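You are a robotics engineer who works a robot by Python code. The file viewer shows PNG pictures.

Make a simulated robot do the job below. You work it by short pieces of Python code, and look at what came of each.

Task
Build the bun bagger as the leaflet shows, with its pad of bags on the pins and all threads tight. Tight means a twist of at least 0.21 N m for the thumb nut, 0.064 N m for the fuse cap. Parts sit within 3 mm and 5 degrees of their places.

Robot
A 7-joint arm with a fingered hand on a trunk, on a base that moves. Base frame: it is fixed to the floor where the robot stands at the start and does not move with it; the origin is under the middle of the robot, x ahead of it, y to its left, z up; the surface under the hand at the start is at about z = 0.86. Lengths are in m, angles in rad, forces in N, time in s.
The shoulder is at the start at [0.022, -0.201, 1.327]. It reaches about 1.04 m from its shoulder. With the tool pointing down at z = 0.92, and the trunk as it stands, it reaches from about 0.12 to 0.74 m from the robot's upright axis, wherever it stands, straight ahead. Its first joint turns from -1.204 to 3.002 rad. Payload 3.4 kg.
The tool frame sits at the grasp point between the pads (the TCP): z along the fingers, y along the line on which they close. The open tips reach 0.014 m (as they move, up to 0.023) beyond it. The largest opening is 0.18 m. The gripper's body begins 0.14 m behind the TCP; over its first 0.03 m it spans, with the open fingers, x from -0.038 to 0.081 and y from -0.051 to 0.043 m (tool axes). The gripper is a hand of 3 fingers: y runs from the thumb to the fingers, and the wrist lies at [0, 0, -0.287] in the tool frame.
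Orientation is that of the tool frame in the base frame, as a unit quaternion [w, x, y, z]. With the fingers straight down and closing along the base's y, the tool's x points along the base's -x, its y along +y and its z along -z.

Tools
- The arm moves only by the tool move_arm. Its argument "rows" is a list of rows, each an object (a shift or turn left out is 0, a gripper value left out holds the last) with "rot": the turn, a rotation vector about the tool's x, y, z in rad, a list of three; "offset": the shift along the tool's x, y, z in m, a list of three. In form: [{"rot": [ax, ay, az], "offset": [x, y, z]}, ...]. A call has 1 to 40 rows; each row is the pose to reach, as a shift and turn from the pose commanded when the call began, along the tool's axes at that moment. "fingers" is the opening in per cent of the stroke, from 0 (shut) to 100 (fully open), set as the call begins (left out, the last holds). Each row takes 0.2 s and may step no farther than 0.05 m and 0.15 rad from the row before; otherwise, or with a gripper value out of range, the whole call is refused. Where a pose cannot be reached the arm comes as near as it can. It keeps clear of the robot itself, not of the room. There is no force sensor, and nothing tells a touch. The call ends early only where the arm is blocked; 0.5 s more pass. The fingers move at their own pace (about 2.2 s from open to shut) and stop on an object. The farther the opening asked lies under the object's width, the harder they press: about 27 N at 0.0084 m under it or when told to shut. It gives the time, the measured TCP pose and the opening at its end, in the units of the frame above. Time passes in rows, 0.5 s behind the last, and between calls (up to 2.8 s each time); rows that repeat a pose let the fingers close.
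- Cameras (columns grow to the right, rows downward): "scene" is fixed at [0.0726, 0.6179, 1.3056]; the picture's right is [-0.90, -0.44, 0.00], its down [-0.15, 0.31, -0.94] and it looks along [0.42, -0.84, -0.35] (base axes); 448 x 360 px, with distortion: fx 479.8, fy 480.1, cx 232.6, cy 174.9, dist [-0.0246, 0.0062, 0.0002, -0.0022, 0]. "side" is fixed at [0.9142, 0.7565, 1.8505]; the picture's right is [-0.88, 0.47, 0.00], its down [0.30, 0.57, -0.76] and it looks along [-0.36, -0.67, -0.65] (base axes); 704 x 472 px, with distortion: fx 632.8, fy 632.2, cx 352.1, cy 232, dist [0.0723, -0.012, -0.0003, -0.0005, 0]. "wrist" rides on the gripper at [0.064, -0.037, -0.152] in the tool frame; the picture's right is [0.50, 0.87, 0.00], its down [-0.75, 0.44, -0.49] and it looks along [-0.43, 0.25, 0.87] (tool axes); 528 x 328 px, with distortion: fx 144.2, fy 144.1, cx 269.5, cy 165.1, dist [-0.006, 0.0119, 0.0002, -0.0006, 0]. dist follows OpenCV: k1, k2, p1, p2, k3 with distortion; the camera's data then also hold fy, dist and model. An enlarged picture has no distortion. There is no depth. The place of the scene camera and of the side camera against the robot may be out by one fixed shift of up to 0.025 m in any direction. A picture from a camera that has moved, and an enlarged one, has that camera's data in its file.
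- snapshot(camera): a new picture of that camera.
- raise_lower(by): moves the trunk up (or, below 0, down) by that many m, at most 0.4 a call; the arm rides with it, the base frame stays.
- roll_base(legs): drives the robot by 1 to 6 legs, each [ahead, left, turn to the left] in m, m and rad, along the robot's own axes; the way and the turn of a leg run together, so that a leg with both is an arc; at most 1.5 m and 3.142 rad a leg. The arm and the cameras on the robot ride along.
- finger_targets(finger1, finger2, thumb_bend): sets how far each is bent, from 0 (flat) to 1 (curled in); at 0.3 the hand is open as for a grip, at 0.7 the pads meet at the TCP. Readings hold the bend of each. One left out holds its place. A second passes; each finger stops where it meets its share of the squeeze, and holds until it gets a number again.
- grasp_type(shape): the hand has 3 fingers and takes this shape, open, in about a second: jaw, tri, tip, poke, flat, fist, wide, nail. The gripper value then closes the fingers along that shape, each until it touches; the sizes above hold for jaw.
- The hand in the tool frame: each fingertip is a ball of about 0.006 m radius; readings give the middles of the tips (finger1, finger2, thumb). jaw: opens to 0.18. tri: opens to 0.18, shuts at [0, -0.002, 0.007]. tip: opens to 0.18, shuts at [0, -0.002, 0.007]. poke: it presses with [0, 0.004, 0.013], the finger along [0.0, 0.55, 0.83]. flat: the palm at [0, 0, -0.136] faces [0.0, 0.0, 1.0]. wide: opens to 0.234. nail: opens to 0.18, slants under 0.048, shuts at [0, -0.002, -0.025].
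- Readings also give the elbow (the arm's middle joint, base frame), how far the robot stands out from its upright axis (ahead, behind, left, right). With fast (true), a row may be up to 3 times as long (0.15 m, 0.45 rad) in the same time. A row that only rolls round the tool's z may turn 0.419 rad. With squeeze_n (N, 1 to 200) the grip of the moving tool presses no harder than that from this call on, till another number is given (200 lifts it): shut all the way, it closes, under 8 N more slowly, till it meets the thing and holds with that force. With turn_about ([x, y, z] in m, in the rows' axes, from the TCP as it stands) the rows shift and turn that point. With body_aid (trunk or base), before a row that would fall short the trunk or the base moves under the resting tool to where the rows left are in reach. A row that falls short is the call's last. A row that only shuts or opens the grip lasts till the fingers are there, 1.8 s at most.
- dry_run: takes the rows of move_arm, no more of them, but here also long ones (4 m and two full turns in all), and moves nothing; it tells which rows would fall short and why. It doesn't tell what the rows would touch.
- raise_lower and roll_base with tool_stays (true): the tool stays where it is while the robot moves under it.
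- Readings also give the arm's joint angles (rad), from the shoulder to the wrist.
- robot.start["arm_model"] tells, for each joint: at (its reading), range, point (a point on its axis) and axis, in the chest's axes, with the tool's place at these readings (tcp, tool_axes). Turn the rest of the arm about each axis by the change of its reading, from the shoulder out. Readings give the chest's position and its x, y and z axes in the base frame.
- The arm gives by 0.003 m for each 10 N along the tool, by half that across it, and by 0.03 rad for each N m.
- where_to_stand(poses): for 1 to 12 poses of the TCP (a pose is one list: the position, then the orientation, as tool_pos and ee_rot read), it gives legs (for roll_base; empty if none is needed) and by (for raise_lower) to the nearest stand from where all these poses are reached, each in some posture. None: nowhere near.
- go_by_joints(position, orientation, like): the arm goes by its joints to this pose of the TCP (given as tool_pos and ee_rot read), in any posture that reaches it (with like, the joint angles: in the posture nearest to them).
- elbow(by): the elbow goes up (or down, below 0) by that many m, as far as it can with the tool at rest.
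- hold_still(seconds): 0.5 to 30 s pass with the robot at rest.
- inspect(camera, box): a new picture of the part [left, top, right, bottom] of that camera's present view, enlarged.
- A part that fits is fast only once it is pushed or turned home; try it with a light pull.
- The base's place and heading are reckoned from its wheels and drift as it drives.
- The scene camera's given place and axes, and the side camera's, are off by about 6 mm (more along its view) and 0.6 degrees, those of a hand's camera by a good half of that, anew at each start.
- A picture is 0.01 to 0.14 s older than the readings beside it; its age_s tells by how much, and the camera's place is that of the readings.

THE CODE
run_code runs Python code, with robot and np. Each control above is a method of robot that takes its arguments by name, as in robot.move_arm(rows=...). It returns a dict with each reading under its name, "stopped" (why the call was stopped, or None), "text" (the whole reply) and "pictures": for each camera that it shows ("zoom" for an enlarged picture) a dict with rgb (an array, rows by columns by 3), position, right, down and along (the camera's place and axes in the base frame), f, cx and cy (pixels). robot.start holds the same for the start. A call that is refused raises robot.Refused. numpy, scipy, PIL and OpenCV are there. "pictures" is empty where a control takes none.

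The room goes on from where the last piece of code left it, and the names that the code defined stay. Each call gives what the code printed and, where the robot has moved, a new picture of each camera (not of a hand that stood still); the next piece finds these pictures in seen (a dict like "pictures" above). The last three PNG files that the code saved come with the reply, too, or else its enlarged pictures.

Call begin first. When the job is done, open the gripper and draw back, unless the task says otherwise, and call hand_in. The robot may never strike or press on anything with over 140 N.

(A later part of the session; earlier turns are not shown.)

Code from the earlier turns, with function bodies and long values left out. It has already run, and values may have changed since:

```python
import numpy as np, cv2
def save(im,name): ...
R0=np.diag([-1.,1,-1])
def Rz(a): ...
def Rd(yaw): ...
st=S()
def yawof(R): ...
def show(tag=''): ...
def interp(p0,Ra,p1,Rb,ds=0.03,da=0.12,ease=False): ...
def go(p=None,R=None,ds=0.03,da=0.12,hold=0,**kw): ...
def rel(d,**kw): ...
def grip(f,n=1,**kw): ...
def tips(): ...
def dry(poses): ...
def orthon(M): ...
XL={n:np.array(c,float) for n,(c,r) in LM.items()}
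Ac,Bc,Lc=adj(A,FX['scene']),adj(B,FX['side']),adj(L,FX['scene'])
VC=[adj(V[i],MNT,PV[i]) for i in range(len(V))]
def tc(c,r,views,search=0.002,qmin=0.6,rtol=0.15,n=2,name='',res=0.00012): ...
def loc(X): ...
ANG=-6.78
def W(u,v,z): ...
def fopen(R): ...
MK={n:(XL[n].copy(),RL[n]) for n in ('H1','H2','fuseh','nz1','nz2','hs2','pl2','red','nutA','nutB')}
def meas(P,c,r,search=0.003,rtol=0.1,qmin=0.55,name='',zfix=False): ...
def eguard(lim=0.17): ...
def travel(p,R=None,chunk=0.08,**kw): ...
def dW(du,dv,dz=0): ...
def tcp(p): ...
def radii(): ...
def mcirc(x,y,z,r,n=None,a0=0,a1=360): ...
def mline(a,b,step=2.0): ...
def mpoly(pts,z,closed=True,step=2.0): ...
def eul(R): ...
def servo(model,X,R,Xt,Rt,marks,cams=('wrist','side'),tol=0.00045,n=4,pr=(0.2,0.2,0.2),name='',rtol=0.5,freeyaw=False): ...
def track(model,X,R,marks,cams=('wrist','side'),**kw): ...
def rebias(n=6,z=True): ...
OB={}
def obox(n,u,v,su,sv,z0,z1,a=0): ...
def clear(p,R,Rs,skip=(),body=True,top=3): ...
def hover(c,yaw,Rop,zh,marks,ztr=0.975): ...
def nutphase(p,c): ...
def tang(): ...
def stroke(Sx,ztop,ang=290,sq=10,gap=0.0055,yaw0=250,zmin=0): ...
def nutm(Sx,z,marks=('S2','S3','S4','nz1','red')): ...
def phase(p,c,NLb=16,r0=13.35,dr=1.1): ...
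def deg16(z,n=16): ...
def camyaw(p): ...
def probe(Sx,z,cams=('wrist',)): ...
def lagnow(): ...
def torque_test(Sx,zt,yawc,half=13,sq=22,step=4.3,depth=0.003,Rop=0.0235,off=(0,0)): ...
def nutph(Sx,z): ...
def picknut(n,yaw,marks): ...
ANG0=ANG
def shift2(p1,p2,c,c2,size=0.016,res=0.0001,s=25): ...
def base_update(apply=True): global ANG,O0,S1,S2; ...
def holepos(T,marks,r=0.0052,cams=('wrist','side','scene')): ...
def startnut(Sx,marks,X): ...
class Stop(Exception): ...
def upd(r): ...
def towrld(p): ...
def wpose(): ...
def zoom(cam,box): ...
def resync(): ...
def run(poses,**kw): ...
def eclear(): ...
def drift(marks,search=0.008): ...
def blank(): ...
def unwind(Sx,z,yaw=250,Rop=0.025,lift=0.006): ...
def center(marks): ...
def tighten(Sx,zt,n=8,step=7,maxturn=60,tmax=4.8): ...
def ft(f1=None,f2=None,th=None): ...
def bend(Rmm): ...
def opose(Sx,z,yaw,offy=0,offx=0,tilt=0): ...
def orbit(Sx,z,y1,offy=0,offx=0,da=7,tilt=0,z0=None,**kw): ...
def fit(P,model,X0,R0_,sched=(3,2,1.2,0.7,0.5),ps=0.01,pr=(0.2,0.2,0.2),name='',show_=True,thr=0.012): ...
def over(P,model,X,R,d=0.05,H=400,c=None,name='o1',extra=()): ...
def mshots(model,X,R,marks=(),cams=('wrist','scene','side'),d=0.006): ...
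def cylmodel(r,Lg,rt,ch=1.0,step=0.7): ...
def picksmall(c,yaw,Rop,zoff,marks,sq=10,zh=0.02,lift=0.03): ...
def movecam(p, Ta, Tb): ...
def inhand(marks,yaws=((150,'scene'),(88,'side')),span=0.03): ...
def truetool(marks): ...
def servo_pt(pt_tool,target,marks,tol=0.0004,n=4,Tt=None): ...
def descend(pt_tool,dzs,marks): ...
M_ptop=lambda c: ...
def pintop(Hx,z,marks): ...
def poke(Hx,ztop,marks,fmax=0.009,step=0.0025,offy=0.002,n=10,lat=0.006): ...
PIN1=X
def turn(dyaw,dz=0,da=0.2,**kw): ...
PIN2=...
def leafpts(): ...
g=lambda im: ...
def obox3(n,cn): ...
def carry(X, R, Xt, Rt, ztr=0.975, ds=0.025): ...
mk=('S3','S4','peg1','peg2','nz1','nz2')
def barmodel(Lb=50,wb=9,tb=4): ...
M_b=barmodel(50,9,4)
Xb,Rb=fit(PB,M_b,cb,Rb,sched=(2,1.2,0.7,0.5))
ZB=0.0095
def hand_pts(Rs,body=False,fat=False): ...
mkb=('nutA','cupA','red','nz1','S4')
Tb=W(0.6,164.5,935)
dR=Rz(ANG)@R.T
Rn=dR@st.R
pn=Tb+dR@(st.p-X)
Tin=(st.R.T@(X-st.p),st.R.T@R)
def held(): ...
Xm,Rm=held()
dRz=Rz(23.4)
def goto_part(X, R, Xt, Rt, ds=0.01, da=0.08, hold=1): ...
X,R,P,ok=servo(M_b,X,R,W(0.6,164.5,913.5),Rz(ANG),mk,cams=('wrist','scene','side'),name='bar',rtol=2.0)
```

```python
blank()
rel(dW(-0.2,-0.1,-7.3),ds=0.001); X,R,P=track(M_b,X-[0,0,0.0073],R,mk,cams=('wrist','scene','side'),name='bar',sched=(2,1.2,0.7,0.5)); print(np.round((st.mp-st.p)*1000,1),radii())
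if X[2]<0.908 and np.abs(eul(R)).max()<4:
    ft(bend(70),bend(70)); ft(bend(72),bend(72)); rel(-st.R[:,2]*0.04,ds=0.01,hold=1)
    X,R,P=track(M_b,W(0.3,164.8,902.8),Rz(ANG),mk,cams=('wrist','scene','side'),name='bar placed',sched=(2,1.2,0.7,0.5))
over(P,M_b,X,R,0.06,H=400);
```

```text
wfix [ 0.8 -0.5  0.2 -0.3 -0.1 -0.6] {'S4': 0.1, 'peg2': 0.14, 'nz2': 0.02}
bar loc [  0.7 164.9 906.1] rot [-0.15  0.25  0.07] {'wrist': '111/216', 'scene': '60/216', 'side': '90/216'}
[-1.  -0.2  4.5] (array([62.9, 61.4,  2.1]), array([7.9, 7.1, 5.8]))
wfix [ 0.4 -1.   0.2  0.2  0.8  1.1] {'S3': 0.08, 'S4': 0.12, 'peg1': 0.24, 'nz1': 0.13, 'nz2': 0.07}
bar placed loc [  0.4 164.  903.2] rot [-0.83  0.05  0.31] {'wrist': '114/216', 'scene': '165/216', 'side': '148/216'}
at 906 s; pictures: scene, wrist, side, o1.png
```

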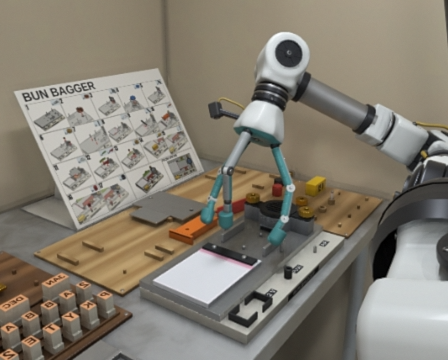

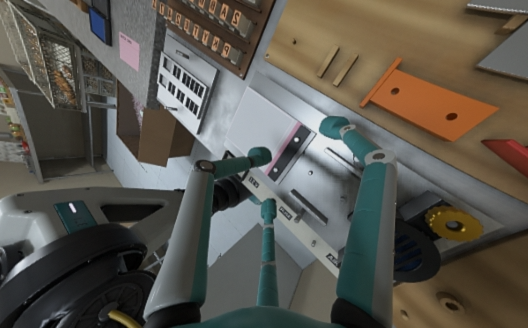

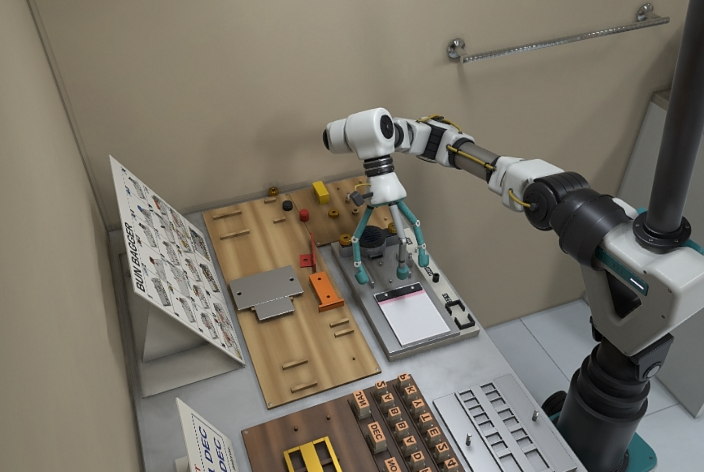

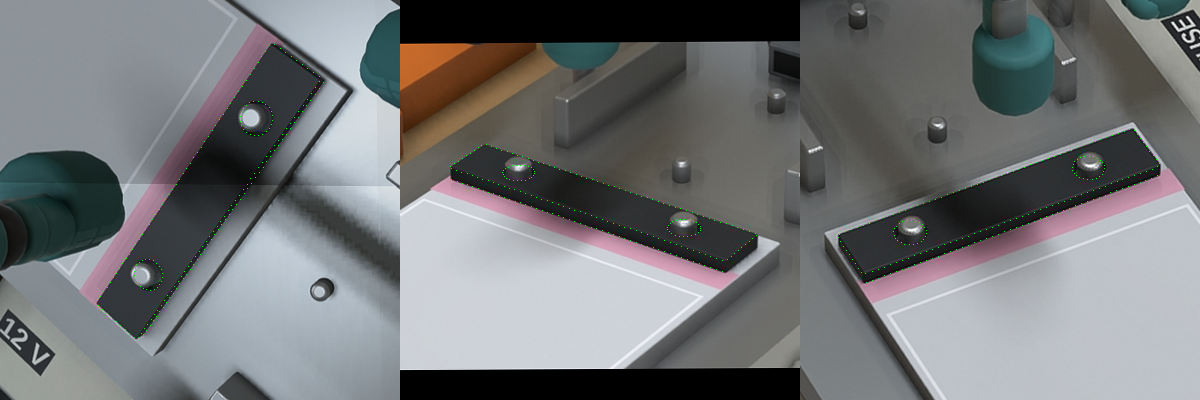

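```python
blank(); OB.pop('bar'); obox('barp',0,164.5,100,18,898,903.2)
go(st.p+[0,0,0.02]); st.yaw=173; go([st.p[0],st.p[1],0.99],Rd(173),da=0.1); upd(robot.elbow(by=0.2)); grip(fopen(0.038),n=8,squeeze_n=200); rebias(3)
M_z=np.vstack([mcirc(0,28.5,0,3.6),mcirc(0,-28.5,0,3.6),mpoly([(18,44),(18,-46.6),(-18,-46.6),(-18,44),(-28,44),(-28,49),(28,49),(28,44)],-0.1)])
cz=(XL['nz1']+XL['nz2'])/2
Xz,Rzz=fit({'side':Bc,'scene':Ac,'5':VC[5],'10':VC[10]},M_z,cz,Rz(ANG0),name='nozzle',sched=(1.5,1,0.5)); i0=over({'side':Bc,'scene':Ac,'5':VC[5]},M_z,Xz,Rzz,0.06,H=330,name=None)
yz=90+yawof(Rzz@R0)   # thumb on the far (+u) side
pg=Xz+Rzz@[-0.008,0.002,0]; pg[2]=Xz[2]-0.004+ZB; print(yz,clear(pg,Rd(yz),38,skip=('noz','nozf')))
e,p=hover(pg,yz,0.038,0.91,('nz1','nz2','pl2','red','S3')); st.p=st.p+e; go(pg,ds=0.005,hold=1)
grip(0,n=8,squeeze_n=9); print(radii(),tang()); rel([0,0,0.02],ds=0.004,hold=1); print(radii(),tang())
MK.pop('nz1');MK.pop('nz2')
X,R,P=track(M_z,Xz+[0,0,0.02],Rzz,('pl2','red','S3','S4'),cams=('wrist','scene','side'),name='nozzle'); save(np.vstack([i0,over(P,M_z,X,R,0.06,H=330,name=None)]),'o1')
```

```text
rebias [-1.6 -0.5  3. ]
nozzle loc [137.5  78.9 883.9] rot [-0.24  0.05  0.62] {'side': '102/200', 'scene': '110/200', '5': '79/200', '10': '79/200'}
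83.0870452194239 [(10.3, 'plate', 2), (19.8, 'deck', 1), (26.3, 'N1', 0)]
wfix [-0.1 -0.8 -0.8 -0.3 -0.1  0.5] {'nz1': 0.06, 'nz2': 0.03, 'pl2': 0.14, 'red': 0.1, 'S3': 0.02}
tcp err [ 1.5  0.3 -0.3] yaw 83.1 elbow 0.26
(array([21.2, 21.1, 30.8]), array([6.7, 5.8, 6.9])) [ 0.6 -2.1 -0.2]
(array([21.2, 21.6, 32.1]), array([6.1, 5.5, 6.9])) [ 1.3 -1.   0.4]
wfix [ 0.3 -1.2  1.  -0.3  0.3  1. ] {'pl2': 0.07, 'red': 0.08, 'S3': 0.06, 'S4': 0.03}
nozzle loc [140.2  78.9 904.1] rot [-1.62  1.43  0.52] {'wrist': '59/200', 'scene': '35/200', 'side': '71/200'}
at 922 s; pictures: scene, wrist, side, o1.png
```

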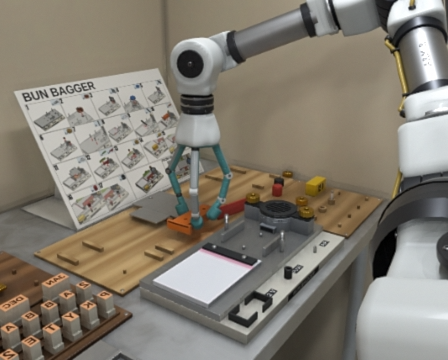

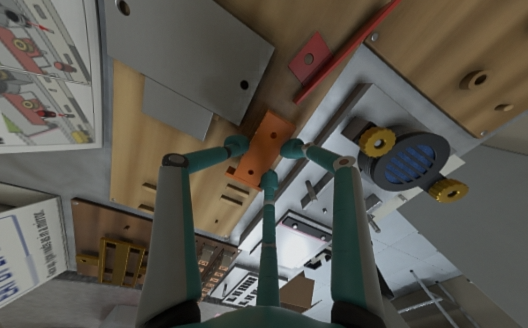

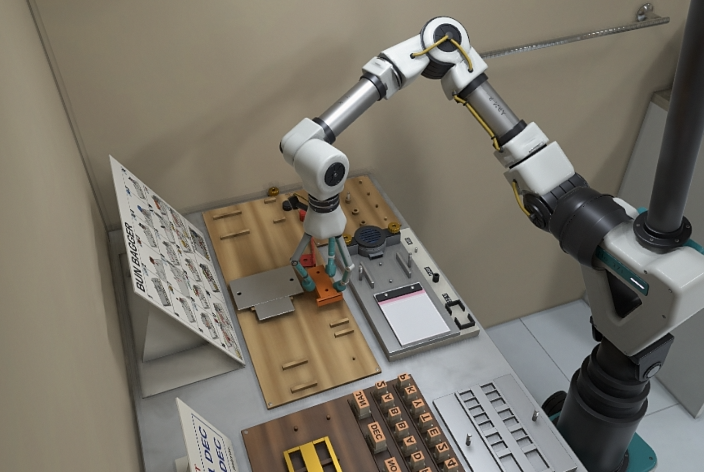

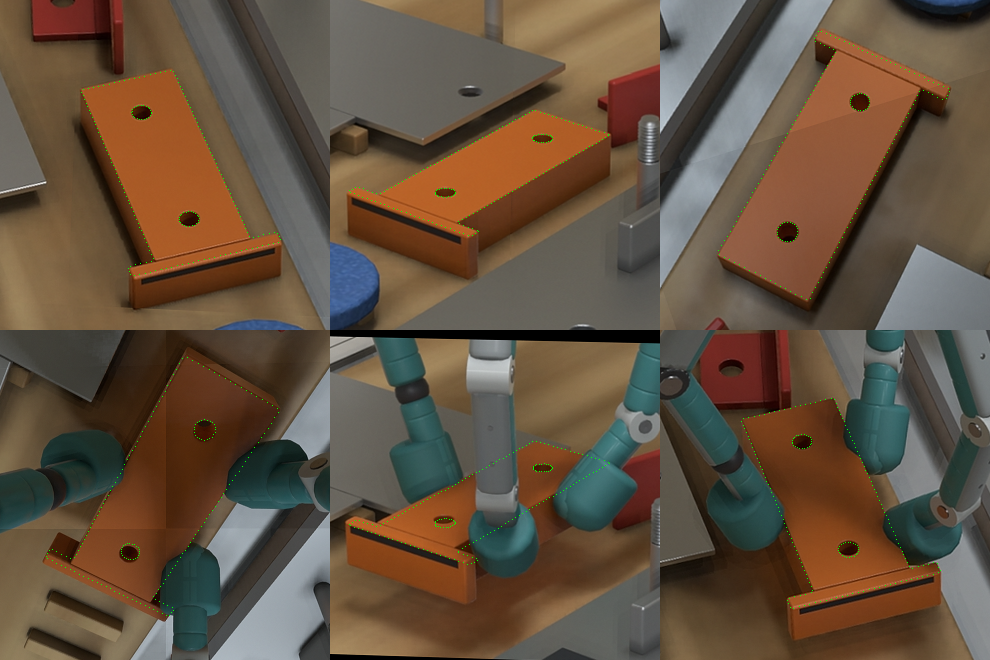

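```python
blank(); OB.pop('noz'); OB.pop('nozf')
def ringmark(n,c,r,views): 
    X,rr=tc(c,r,views,name=n,rtol=0.15); MK[n]=(X,rr)
MK['P1']=(PIN1,0.003); MK['P2']=(PIN2,0.003)
M_z=np.vstack([mcirc(0,28.5,0,3.6),mcirc(0,-28.5,0,3.6),mpoly([(17.7,42),(17.7,-46.3),(-17.7,-46.3),(-17.7,42)],-0.3,False)])
Tz=W(0,91.7,935); carry(X,R,Tz,Rz(ANG)); mk=('S3','S4','P1','P2','fuseh','pl2','red')
X,R,P=track(M_z,Tz,Rz(ANG),mk,cams=('wrist','scene','side'),name='nozzle')
X,R,P,ok=servo(M_z,X,R,W(0,91.7,916.5),Rz(ANG),mk,cams=('wrist','scene','side'),name='nozzle',rtol=0.9); print(ok,radii())
over(P,M_z,X,R,0.06,H=400);
```

```text
wfix [ 0.  -0.4  0.2  0.1  0.4 -0.2] {'S3': 0.04, 'S4': 0.06, 'fuseh': 0.05}
nozzle loc [ -0.3  92.1 936. ] rot [0.49 0.91 0.05] {'wrist': '65/153', 'scene': '39/153', 'side': '55/153'}
wfix [ 0.1 -0.8 -0.5  0.   0.1  0.8] {'S4': 0.04, 'fuseh': 0.04}
nozzle loc [ -0.   92.  917.2] rot [ 0.23 -0.5  -0.21] {'wrist': '76/153', 'scene': '47/153', 'side': '50/153'}
True (array([21.2, 21.6, 32.1]), array([6.1, 5.5, 6.9]))
at 928 s; pictures: scene, wrist, side, o1.png
```

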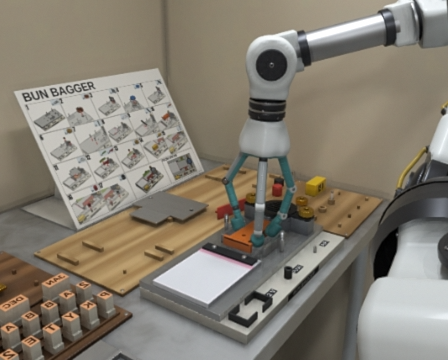

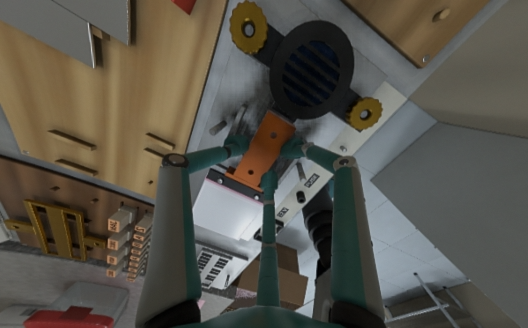

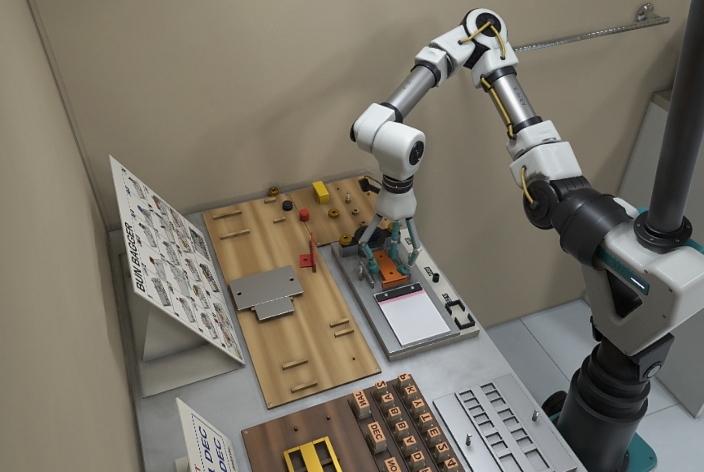

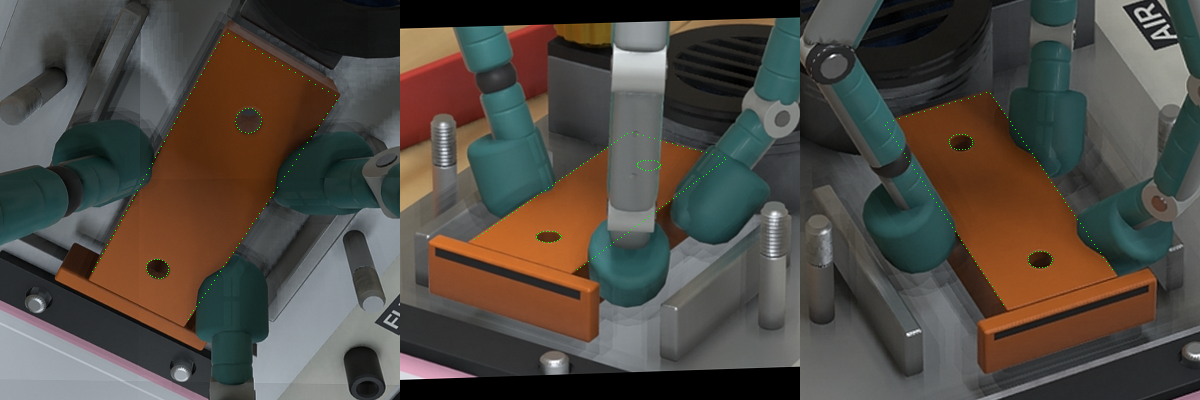

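```python
blank()
rel([0,0,-0.0098],ds=0.001); X,R,P=track(M_z,W(0,91.7,908),Rz(ANG),mk,cams=('wrist','scene','side'),name='nozzle'); print(np.round((st.mp-st.p)*1000,1),radii())
if X[2]<0.9095:
    ft(bend(30),bend(30),bend(36)); ft(bend(31),bend(31),bend(36)); print(radii()); rel([0,0,0.05],ds=0.008,hold=1)
    X,R,P=track(M_z,W(0,91.7,908),Rz(ANG),mk,cams=('wrist','scene','side'),name='nozzle placed',sched=(1.5,1,0.5))
over(P,M_z,X,R,0.06,H=400);
```

```text
wfix [ 0.3 -0.4  0.3 -0.5  0.1 -1.1] {'S3': 0.09, 'S4': 0.09, 'P2': 0.45, 'fuseh': 0.09}
nozzle loc [  0.1  91.9 908.8] rot [-0.51 -0.81  0.32] {'wrist': '73/153', 'scene': '35/153', 'side': '44/153'}
[-0.4  0.5  1.2] (array([20.7, 21.6, 30.4]), array([5.8, 5.5, 8. ]))
(array([32.8, 33.6, 36.7]), array([7.4, 7.7, 7.7]))
wfix [-0.2  0.3  0.3  0.2  0.1 -0.2] {'S3': 0.01, 'S4': 0.03, 'fuseh': 0.03}
nozzle placed loc [  0.4  91.9 907.9] rot [-0.07 -0.13 -0.09] {'wrist': '96/153', 'scene': '62/153', 'side': '88/153'}
at 934 s; pictures: scene, wrist, side, o1.png
```

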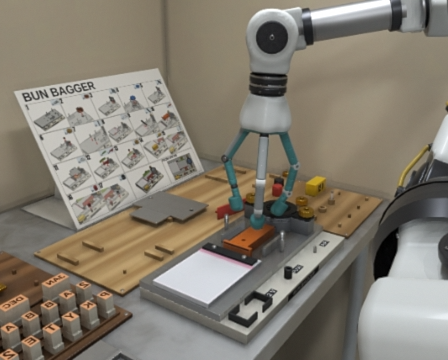

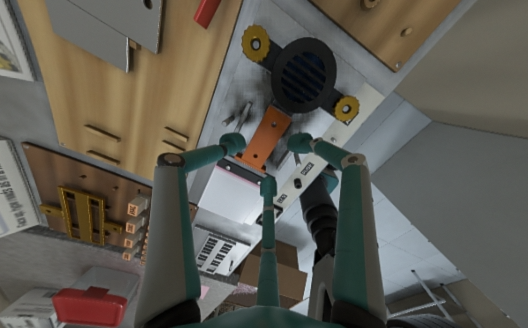

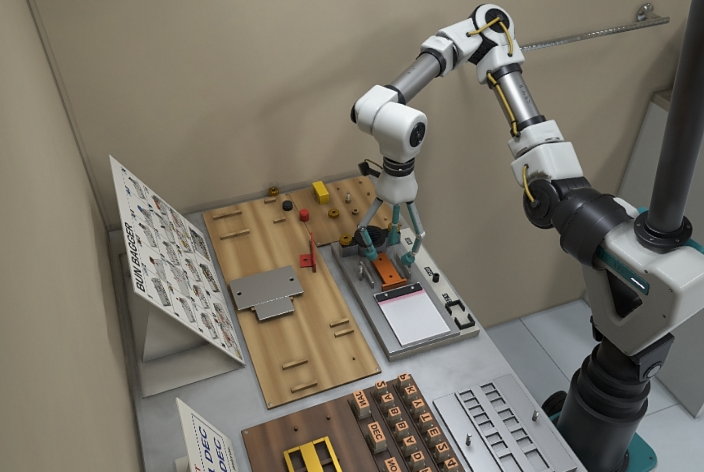

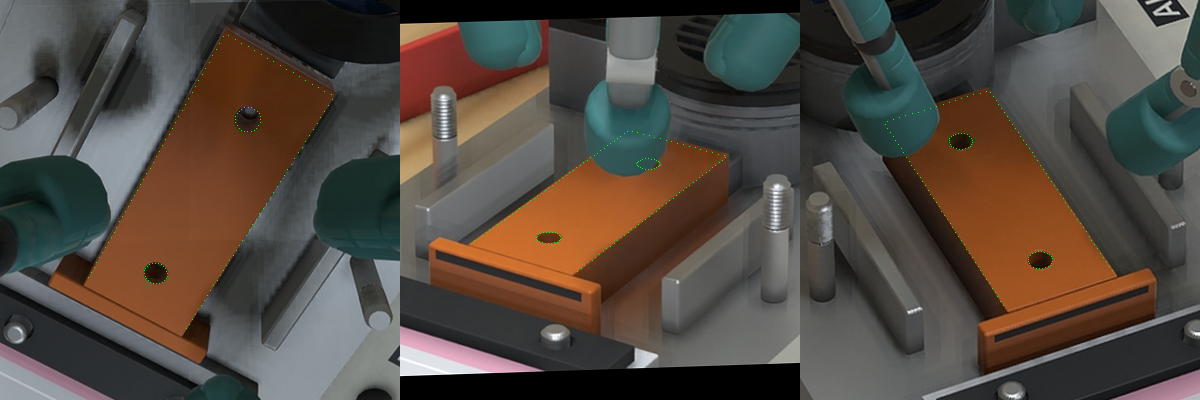

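```python
blank(); obox('nozp',0,93,36,96,890,908); MK['nz1']=(W(0.4,63.4,907.9),0.0036); MK['nz2']=(W(0.4,120.4,907.9),0.0036)
for n in ('peg1','peg2'): MK.pop(n,None)
M_t=np.vstack([mcirc(58,0,0,4.6),mcirc(-58,0,0,4.6),mpoly([(38,44.3),(71,44.3),(71,-44.3),(-71,-44.3),(-71,44.3),(-38,44.3)],-0.1,False,step=3)])
ct=(XL['pl1']+XL['pl2'])/2
Xt,Rt=fit({'side':Bc,'scene':Lc,'5':VC[5],'10':VC[10]},M_t,ct,Rz(ANG0),name='plate',sched=(1.5,1,0.5))
i0=over({'side':Bc,'scene':Lc,'5':VC[5]},M_t,Xt,Rt,0.085,H=450,name=None,c=Xt+[0,0.02,0],extra=[Xt+Rt@np.array([a,87,z])/1000 for a in (-37.5,37.5) for z in (-1,-3)]+[Xt+Rt@np.array([-71,44.3,-3])/1000])
yt=180+yawof(Rt@R0); pg=Xt+Rt@[0,0.012,0]; pg[2]=Xt[2]-0.003+ZB; print(yt,pg,clear(pg,Rd(yt),[93.5,93.5,87],skip=('plate','tongue')))
save(i0,'o1')
```

```text
plate loc [251.3  25.5 878.2] rot [-0.55  0.02  0.68] {'side': '84/175', 'scene': '96/175', '5': '57/175', '10': '58/175'}
173.1396930958575 [ 0.6424 -0.1715  0.8847] [(6.2, 'leaflet', 0), (11.3, 'redtab', 1), (31.5, 'red', 1)]
at 934 s; pictures: o1.png
```

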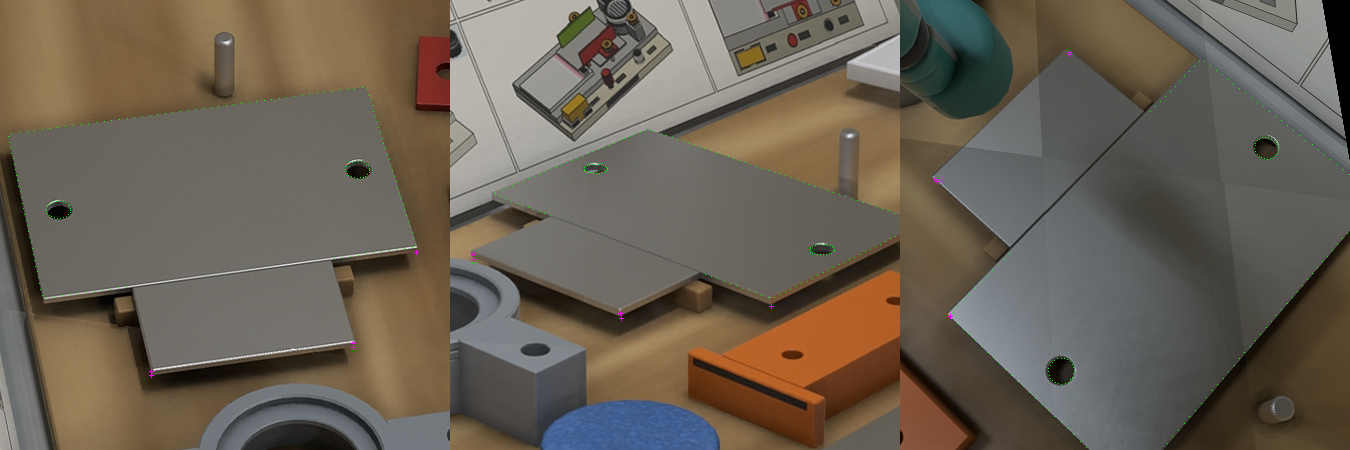

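```python
blank()
go([st.p[0],st.p[1],0.98]); grip(fopen(0.087),n=6); travel([pg[0]-0.03,pg[1],0.98],yt); go([pg[0],pg[1],0.96],squeeze_n=12); ft(bend(92.5),bend(92.5),bend(87)); print(radii())
mkt=('pl1','pl2','red','S3','nz1','nz2')
go(pg+[0,0,0.03],ds=0.01,hold=2); center(mkt); go(pg+[0,0,0.014],ds=0.004,hold=1); center(mkt); go(pg,ds=0.003,hold=1); show(); print(radii())
ft(bend(89),bend(89),bend(82)); print(radii()); ft(bend(82),bend(82),bend(74)); ft(bend(82),bend(82),bend(74)); print(radii(),tang())
rel([0,0,0.012],ds=0.002,hold=1); print(radii(),tang())
MK.pop('pl1');MK.pop('pl2')
X,R,P=track(M_t,Xt+[0,0,0.012],Rt,('red','S3','nz1','nz2'),cams=('wrist','scene','side'),name='plate'); over(P,M_t,X,R,0.1,H=400,c=X+[0,0.02,0]);
```

```text
(array([93.4, 93.8, 87.9]), array([8.3, 7.1, 7.3]))
tcp err [ 0.  -0.3 -1.7]
tcp err [-0.3  0.3  0.5]
 t 947.5 pos [ 0.6418 -0.1703  0.8852] err mm [-0.5  1.1  0.5] rot err deg [ 0.7   0.19 -0.24] yaw 172.9 w 0.1425 bend [0.31, 0.31, 0.34] q [-0.548, 2.299, 0.428, 1.26, -0.923, 1.323, -1.412]
(array([93.4, 94.8, 87.9]), array([8.3, 8.3, 7.3]))
(array([89.2, 90.4, 83. ]), array([7. , 6.6, 6.5]))
(array([87.3, 85.6, 76.9]), array([7.1, 6.9, 6.9])) [-1.1 -0.2 -0.4]
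(array([87.3, 85.6, 76.9]), array([7.1, 6.9, 6.7])) [-1.1 -0.2 -0.1]
wfix: none
plate loc [252.4  23.2 887.9] rot [-8.44 -0.56  1.85] {'wrist': '103/175', 'scene': '30/175', 'side': '72/175'}
at 952 s; pictures: scene, wrist, side, o1.png
```

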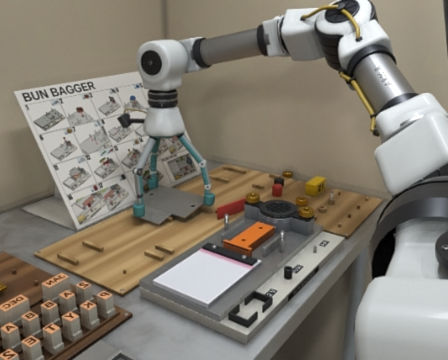

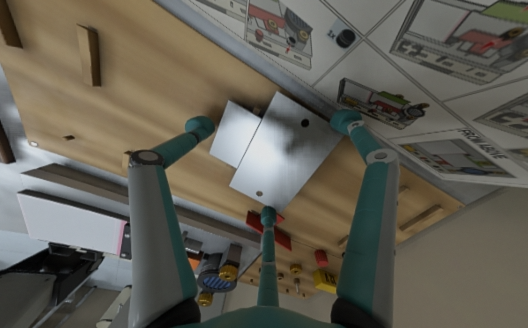

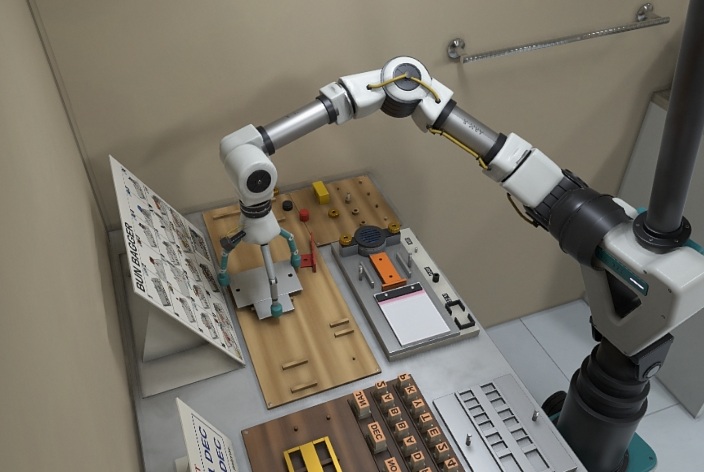

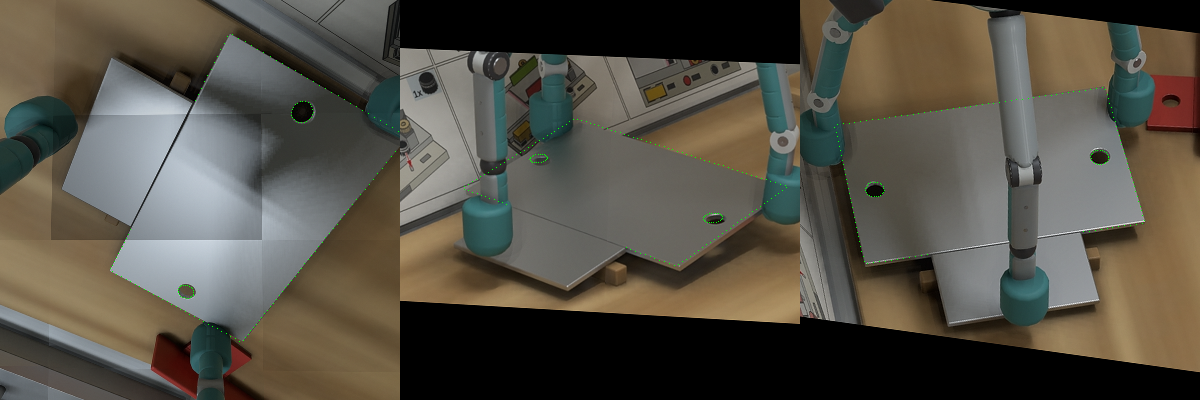

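```python
blank()
ft(th=bend(89)); rel([0,0,-0.012],ds=0.002,hold=1); ft(bend(92),bend(92)); print(radii())
X,R,P=track(M_t,Xt+dW(1,-2.3),Rt@Rz(1.2),('S3','nz1','nz2'),cams=('wrist','scene','side'),name='plate'); over(P,M_t,X,R,0.1,H=400,c=X+[0,0.02,0]); print(loc(tcp(P['wrist'])[0]))
```

```text
(array([98.3, 96.4, 88.6]), array([4.8, 5.1, 6.6]))
wfix: none
plate loc [252.1  23.1 879.2] rot [-1.44 -0.24  1.62] {'wrist': '90/175', 'scene': '47/175', 'side': '47/175'}
[251.6  39.4 884.9]
at 956 s; pictures: scene, wrist, side, o1.png
```

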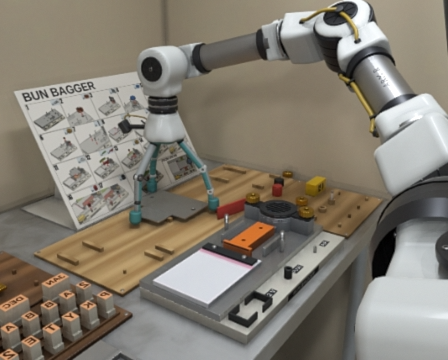

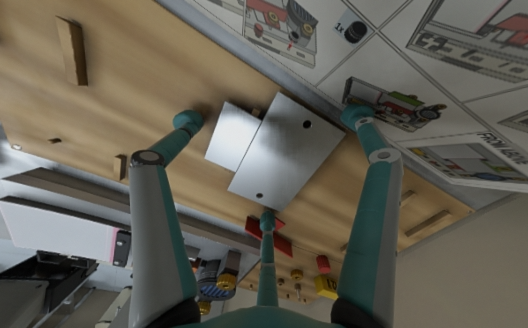

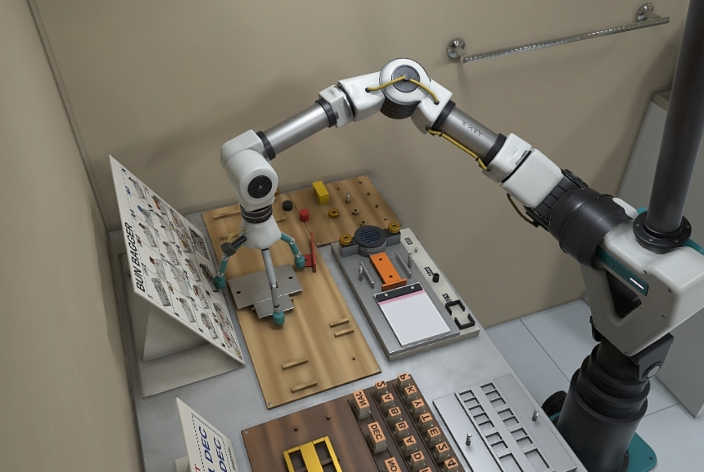

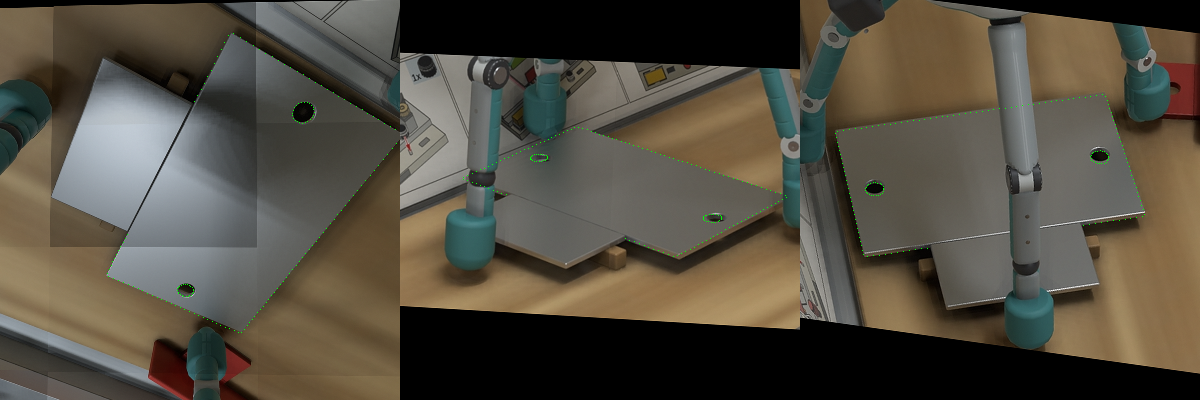

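```python
blank()
Xt,Rt=fit({k_:P[k_] for k_ in ('scene','side')},M_t,X,R,name='plate',sched=(1.5,1,0.5))
ft(bend(92),bend(92),bend(90)); yt=180+yawof(Rt@R0); pg=Xt+Rt@[0,0.010,0]; pg[2]=0.8783-0.003+ZB
go(pg,Rd(yt),ds=0.002,hold=1,squeeze_n=18); st.yaw=yt; print(radii())
ft(bend(80),bend(80)); ft(bend(80),bend(80)); print(radii(),tang())
X,R,P=track(M_t,Xt,Rt,(),cams=('scene','side'),name='plate',sched=(2,1,0.5)); rc=93-(R.T@(st.mp-X))[1]*1000; print('thumb contact at',rc)
ft(th=bend(rc-6)); ft(th=bend(rc-6)); print(radii(),tang())
X,R,P=track(M_t,X,R,(),cams=('scene','side'),name='plate',sched=(2,1,0.5))
rel([0,0,0.008],ds=0.002,hold=1); print(radii(),tang())
X,R,P=track(M_t,X+[0,0,0.008],R,(),cams=('scene','side'),name='plate'); over(P,M_t,X,R,0.1,H=400,c=X+[0,0.02,0]);
```

```text
plate loc [251.9  21.5 878.3] rot [-2.31 -0.05  1.57] {'scene': '18/175', 'side': '66/175'}
(array([94.9, 94.6, 91.8]), array([6. , 6.3, 7.5]))
(array([86.8, 85.6, 91.8]), array([6.2, 6.1, 7.5])) [ 0.3 -0.5  0. ]
plate loc [252.6  21.3 878. ] rot [-2.57 -0.26  1.29] {'scene': '37/175', 'side': '73/175'}
thumb contact at 83.21092893479666
(array([88.6, 87. , 77.7]), array([5.8, 5.5, 6.2])) [ 3.6 -2.4  0.4]
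plate loc [252.6  20.3 877.9] rot [-4.6  -0.16  1.12] {'scene': '54/175', 'side': '27/175'}
(array([88.6, 87. , 77.7]), array([5.8, 5.5, 6.2])) [ 3.6 -2.4  0.4]
plate loc [253.   16.9 885.3] rot [-2.91 -0.42  1.26] {'scene': '23/175', 'side': '69/175'}
at 963 s; pictures: scene, wrist, side, o1.png
```

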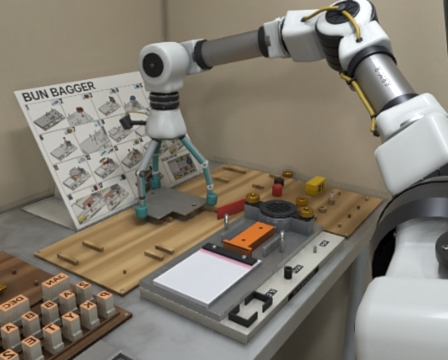

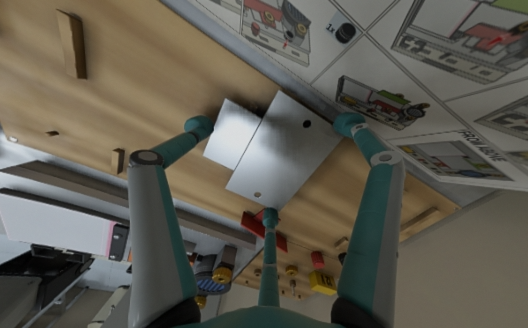

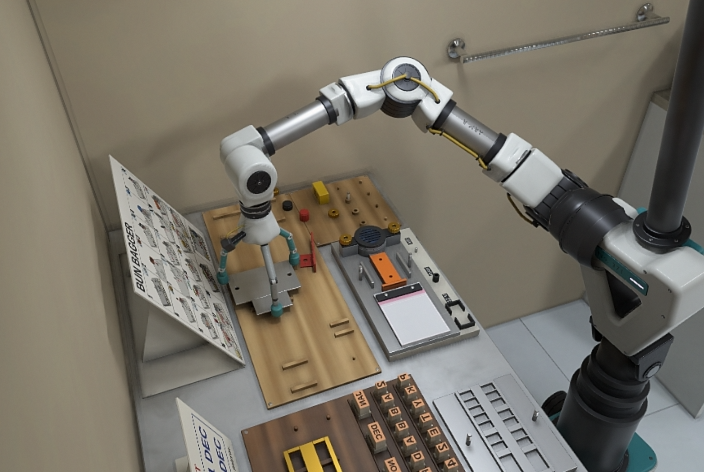

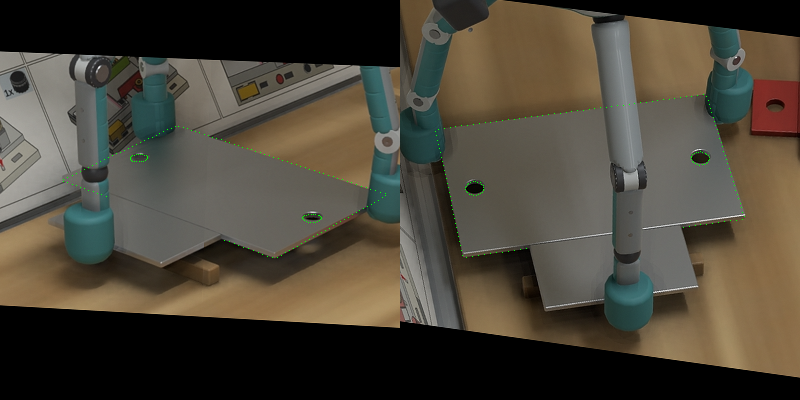

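```python
blank()
def platemodel(poly,th,holes,step=3):
    poly=np.array(poly,float)
    def m(c):
        out=[mcirc(*h) for h in holes]
        for a,b in zip(poly,np.roll(poly,-1,0)):
            d=b-a; n=np.array([d[1],-d[0]])/np.linalg.norm(d); out.append(mline([*a,-0.1],[*b,-0.1],step))
            v=c-np.r_[(a+b)/2,0]
            if n@v[:2]>0.15*np.linalg.norm(v): out.append(mline([*a,-th],[*b,-th],step))
        return np.vstack(out)
    return m
for th,tl in ((2.5,87),(3,87),(3,87.6),(2,87)):
    M_t=platemodel([(71,-44.3),(71,44.3),(37.5,44.3),(37.5,tl),(-37.5,tl),(-37.5,44.3),(-71,44.3),(-71,-44.3)],th,[(58,0,0,4.6),(-58,0,0,4.6)])
    fit({'side':Bc,'scene':Lc,'5':VC[5],'10':VC[10]},M_t,ct,Rz(ANG0),name='plate %s %s'%(th,tl),sched=(1,0.5))
M_t=platemodel([(71,-44.3),(71,44.3),(37.5,44.3),(37.5,87.3),(-37.5,87.3),(-37.5,44.3),(-71,44.3),(-71,-44.3)],2.7,[(58,0,0,4.6),(-58,0,0,4.6)])
rel([-0.004,0,0.014],ds=0.003,hold=1); print(radii(),tang())
X0_=W(253-4,19,900.3); P=mshots(M_t,X0_,Rt,('red','nutA'))
h=[meas(P,X0_+Rt@[s*0.058,0,0],0.0046,search=0.005,rtol=0.05,qmin=0.45,name='hole') for s in (1,-1)]
X,R=fit(P,M_t,(h[0]+h[1])/2,Rz(ANG+1.2),name='plate',sched=(2,1.2,0.7,0.5)); over(P,M_t,X,R,0.1,H=400,c=X+[0,0.02,0]);
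```

```text
plate 2.5 87 loc [251.2  26.2 878.6] rot [-0.46 -0.09  0.76] {'side': '107/275', 'scene': '192/318', '5': '60/228', '10': '105/271'}
plate 3 87 loc [251.2  26.1 878.6] rot [-0.31 -0.01  0.8 ] {'side': '113/275', 'scene': '166/318', '5': '54/228', '10': '105/271'}
plate 3 87.6 loc [251.3  25.9 878.6] rot [-0.24 -0.02  0.84] {'side': '129/275', 'scene': '171/318', '5': '69/228', '10': '122/271'}
plate 2 87 loc [251.2  25.8 878.4] rot [-0.47 -0.1   0.86] {'side': '86/275', 'scene': '128/318', '5': '66/228', '10': '97/271'}
(array([88.6, 87. , 77.7]), array([5.8, 5.5, 6.2])) [ 3.6 -2.4  0.4]
wfix: none
hole loc [306.8  19.3 903.2] {'wrist': ((4.4), 0.82, 0.24), 'side': ((4.8), 0.64, 0.24)}
hole loc [190.5  15.7 901. ] {'wrist': ((5.1), 0.96, 0.56), 'scene': ((4.8), 0.47, 0.42), 'side': ((5.0), 0.68, 0.52)}
plate loc [248.4  17.  901.5] rot [-0.7  -0.41  1.23] {'wrist': '103/242', 'scene': '115/318', 'side': '57/275'}
at 965 s; pictures: scene, wrist, side, o1.png
```

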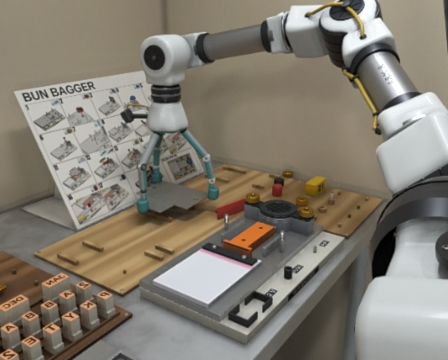

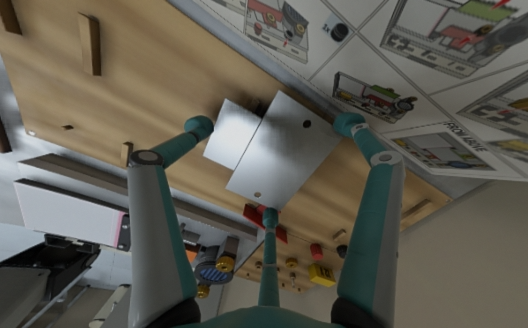

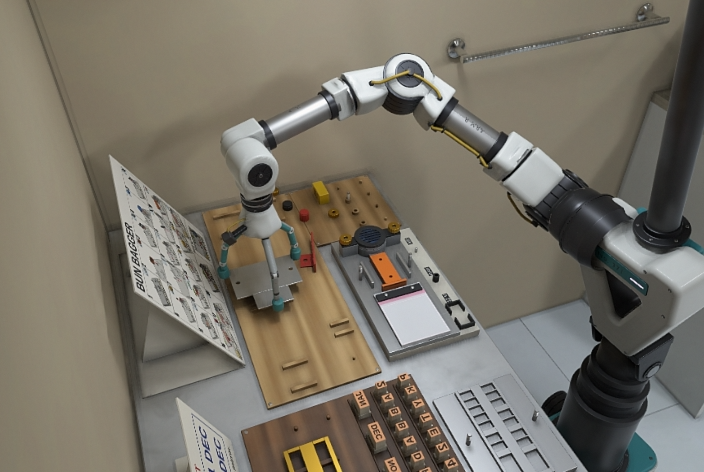

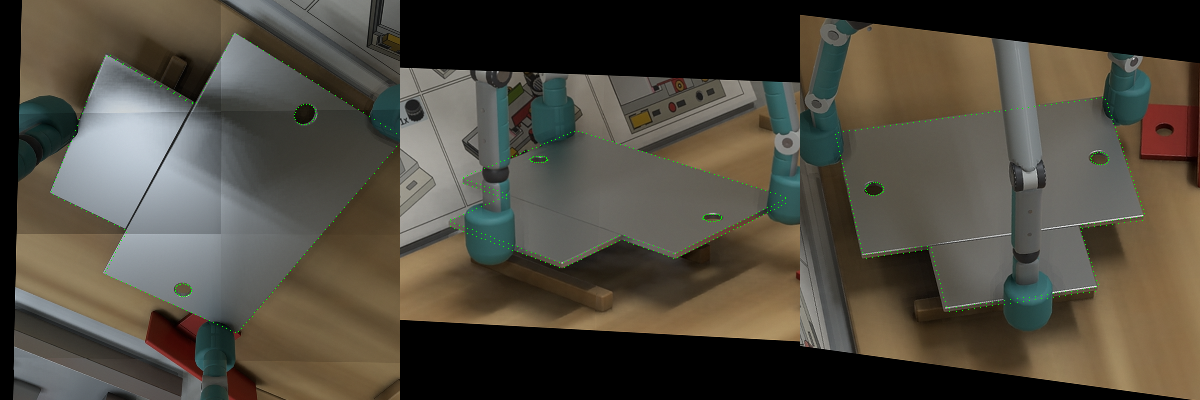

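```python
blank(); OB.pop('plate'); OB.pop('tongue')
MK['N1']=(W(58,0,937.6),0.0052); MK['N2']=(W(-58,0,937.6),0.0052); S3=W(58,90,929.6); S4=W(-58,90,929.6)
go(st.p+[-0.015,0,0.02],ds=0.008); X=X+[-0.015,0,0.02]
Tt=W(0,90,942); carry(X,R,Tt,Rz(ANG),ztr=0.965,ds=0.015); print(radii(),tang())
mk=('N1','N2','fuseh','red')
def platefit(T,cams=('wrist','scene','side')):
    P=mshots(M_t,T,Rz(ANG),mk,cams); h=[meas(P,T+dW(s*58,0),0.0046,search=0.004,rtol=0.05,qmin=0.45,name='hole') for s in (1,-1)]
    X,R=fit(P,M_t,(h[0]+h[1])/2,Rz(np.degrees(np.arctan2(*(h[0]-h[1])[[1,0]]))),name='plate',sched=(1.2,0.7,0.5)); return X,R,P,h
X,R,P,h=platefit(Tt); over(P,M_t,X,R,0.1,H=400,c=X+[0,0.02,0]);
```

```text
(array([88.6, 87. , 75.5]), array([5.8, 5.5, 7.5])) [ 3.6 -2.4 -0.4]
wfix [ 0.2 -1.6 -0.2 -0.6  0.7 -0.7] {'N1': 0.14, 'N2': 0.2, 'fuseh': 0.09, 'red': 0.04}
hole loc [ 58.4  87.8 941.4] {'wrist': ((4.8), 0.58, 0.18), 'scene': ((4.6), 0.46, 0.18)}
hole loc [-57.6  88.3 942. ] {'wrist': ((4.9), 0.67, 0.0)}
plate loc [  0.4  88.6 941.9] rot [-0.    0.18 -0.01] {'wrist': '102/242', 'scene': '144/318', 'side': '142/318'}
at 973 s; pictures: scene, wrist, side, o1.png
```

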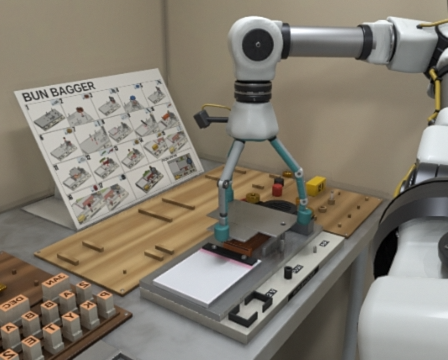

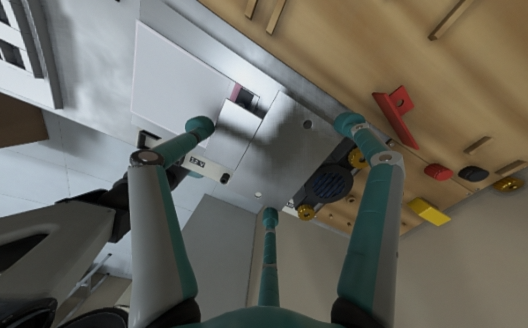

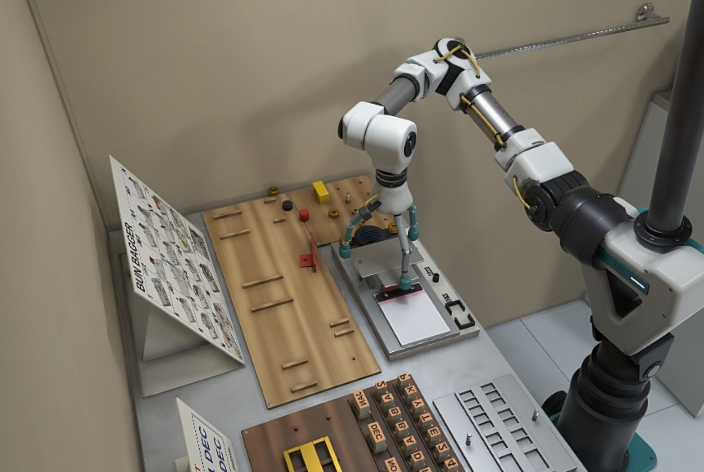

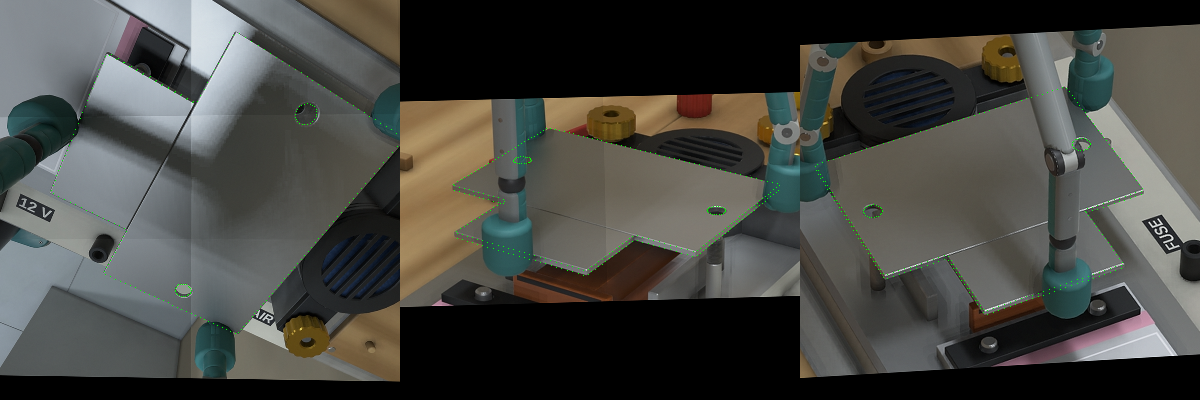

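```python
import inspect as _ins
print(st.p, st.yaw, radii(), tang())
print(loc(X), eul(R))
print(MK.keys())
```

```text
[ 0.4016 -0.0727  0.9475] 172.80491878768657 (array([88.6, 87. , 75.5]), array([5.8, 5.5, 7.5])) [ 3.6 -2.4 -0.4]
[  0.4  88.6 941.9] [-0.    0.18 -0.01]
dict_keys(['fuseh', 'hs2', 'red', 'nutA', 'S3', 'S4', 'gr1', 'gr2', 'cupA', 'P1', 'P2', 'nz1', 'nz2', 'N1', 'N2'])
at 973 s; pictures: none, as the robot has not moved
```

```python
blank()
mk=('N1','N2','fuseh','red')
print(loc(MK['S3'][0]),loc(MK['S4'][0]),loc(S3),loc(S4), ANG)
X,R,P,ok=servo(M_t,X,R,W(0,90,934.5),Rz(ANG),mk,cams=('wrist','scene','side'),rtol=0.4)
print(ok,radii(),tang())
over(P,M_t,X,R,d=0.085,H=520)
```

```text
[ 58.   90.  929.6] [-58.   90.  929.6] [ 58.   90.  929.6] [-58.   90.  929.6] -7.535974037034636
wfix [ 0.2  0.1 -0.   0.2  0.1  1.8] {'fuseh': 0.02, 'red': 0.02}
 loc [  0.3  90.  934.5] rot [-0.02  0.15  0.03] {'wrist': '113/242', 'scene': '181/318', 'side': '135/318'}
True (array([88.6, 87. , 75.5]), array([5.8, 5.5, 7.5])) [ 3.6 -2.4 -0.4]
at 974 s; pictures: scene, wrist, side, o1.png
```

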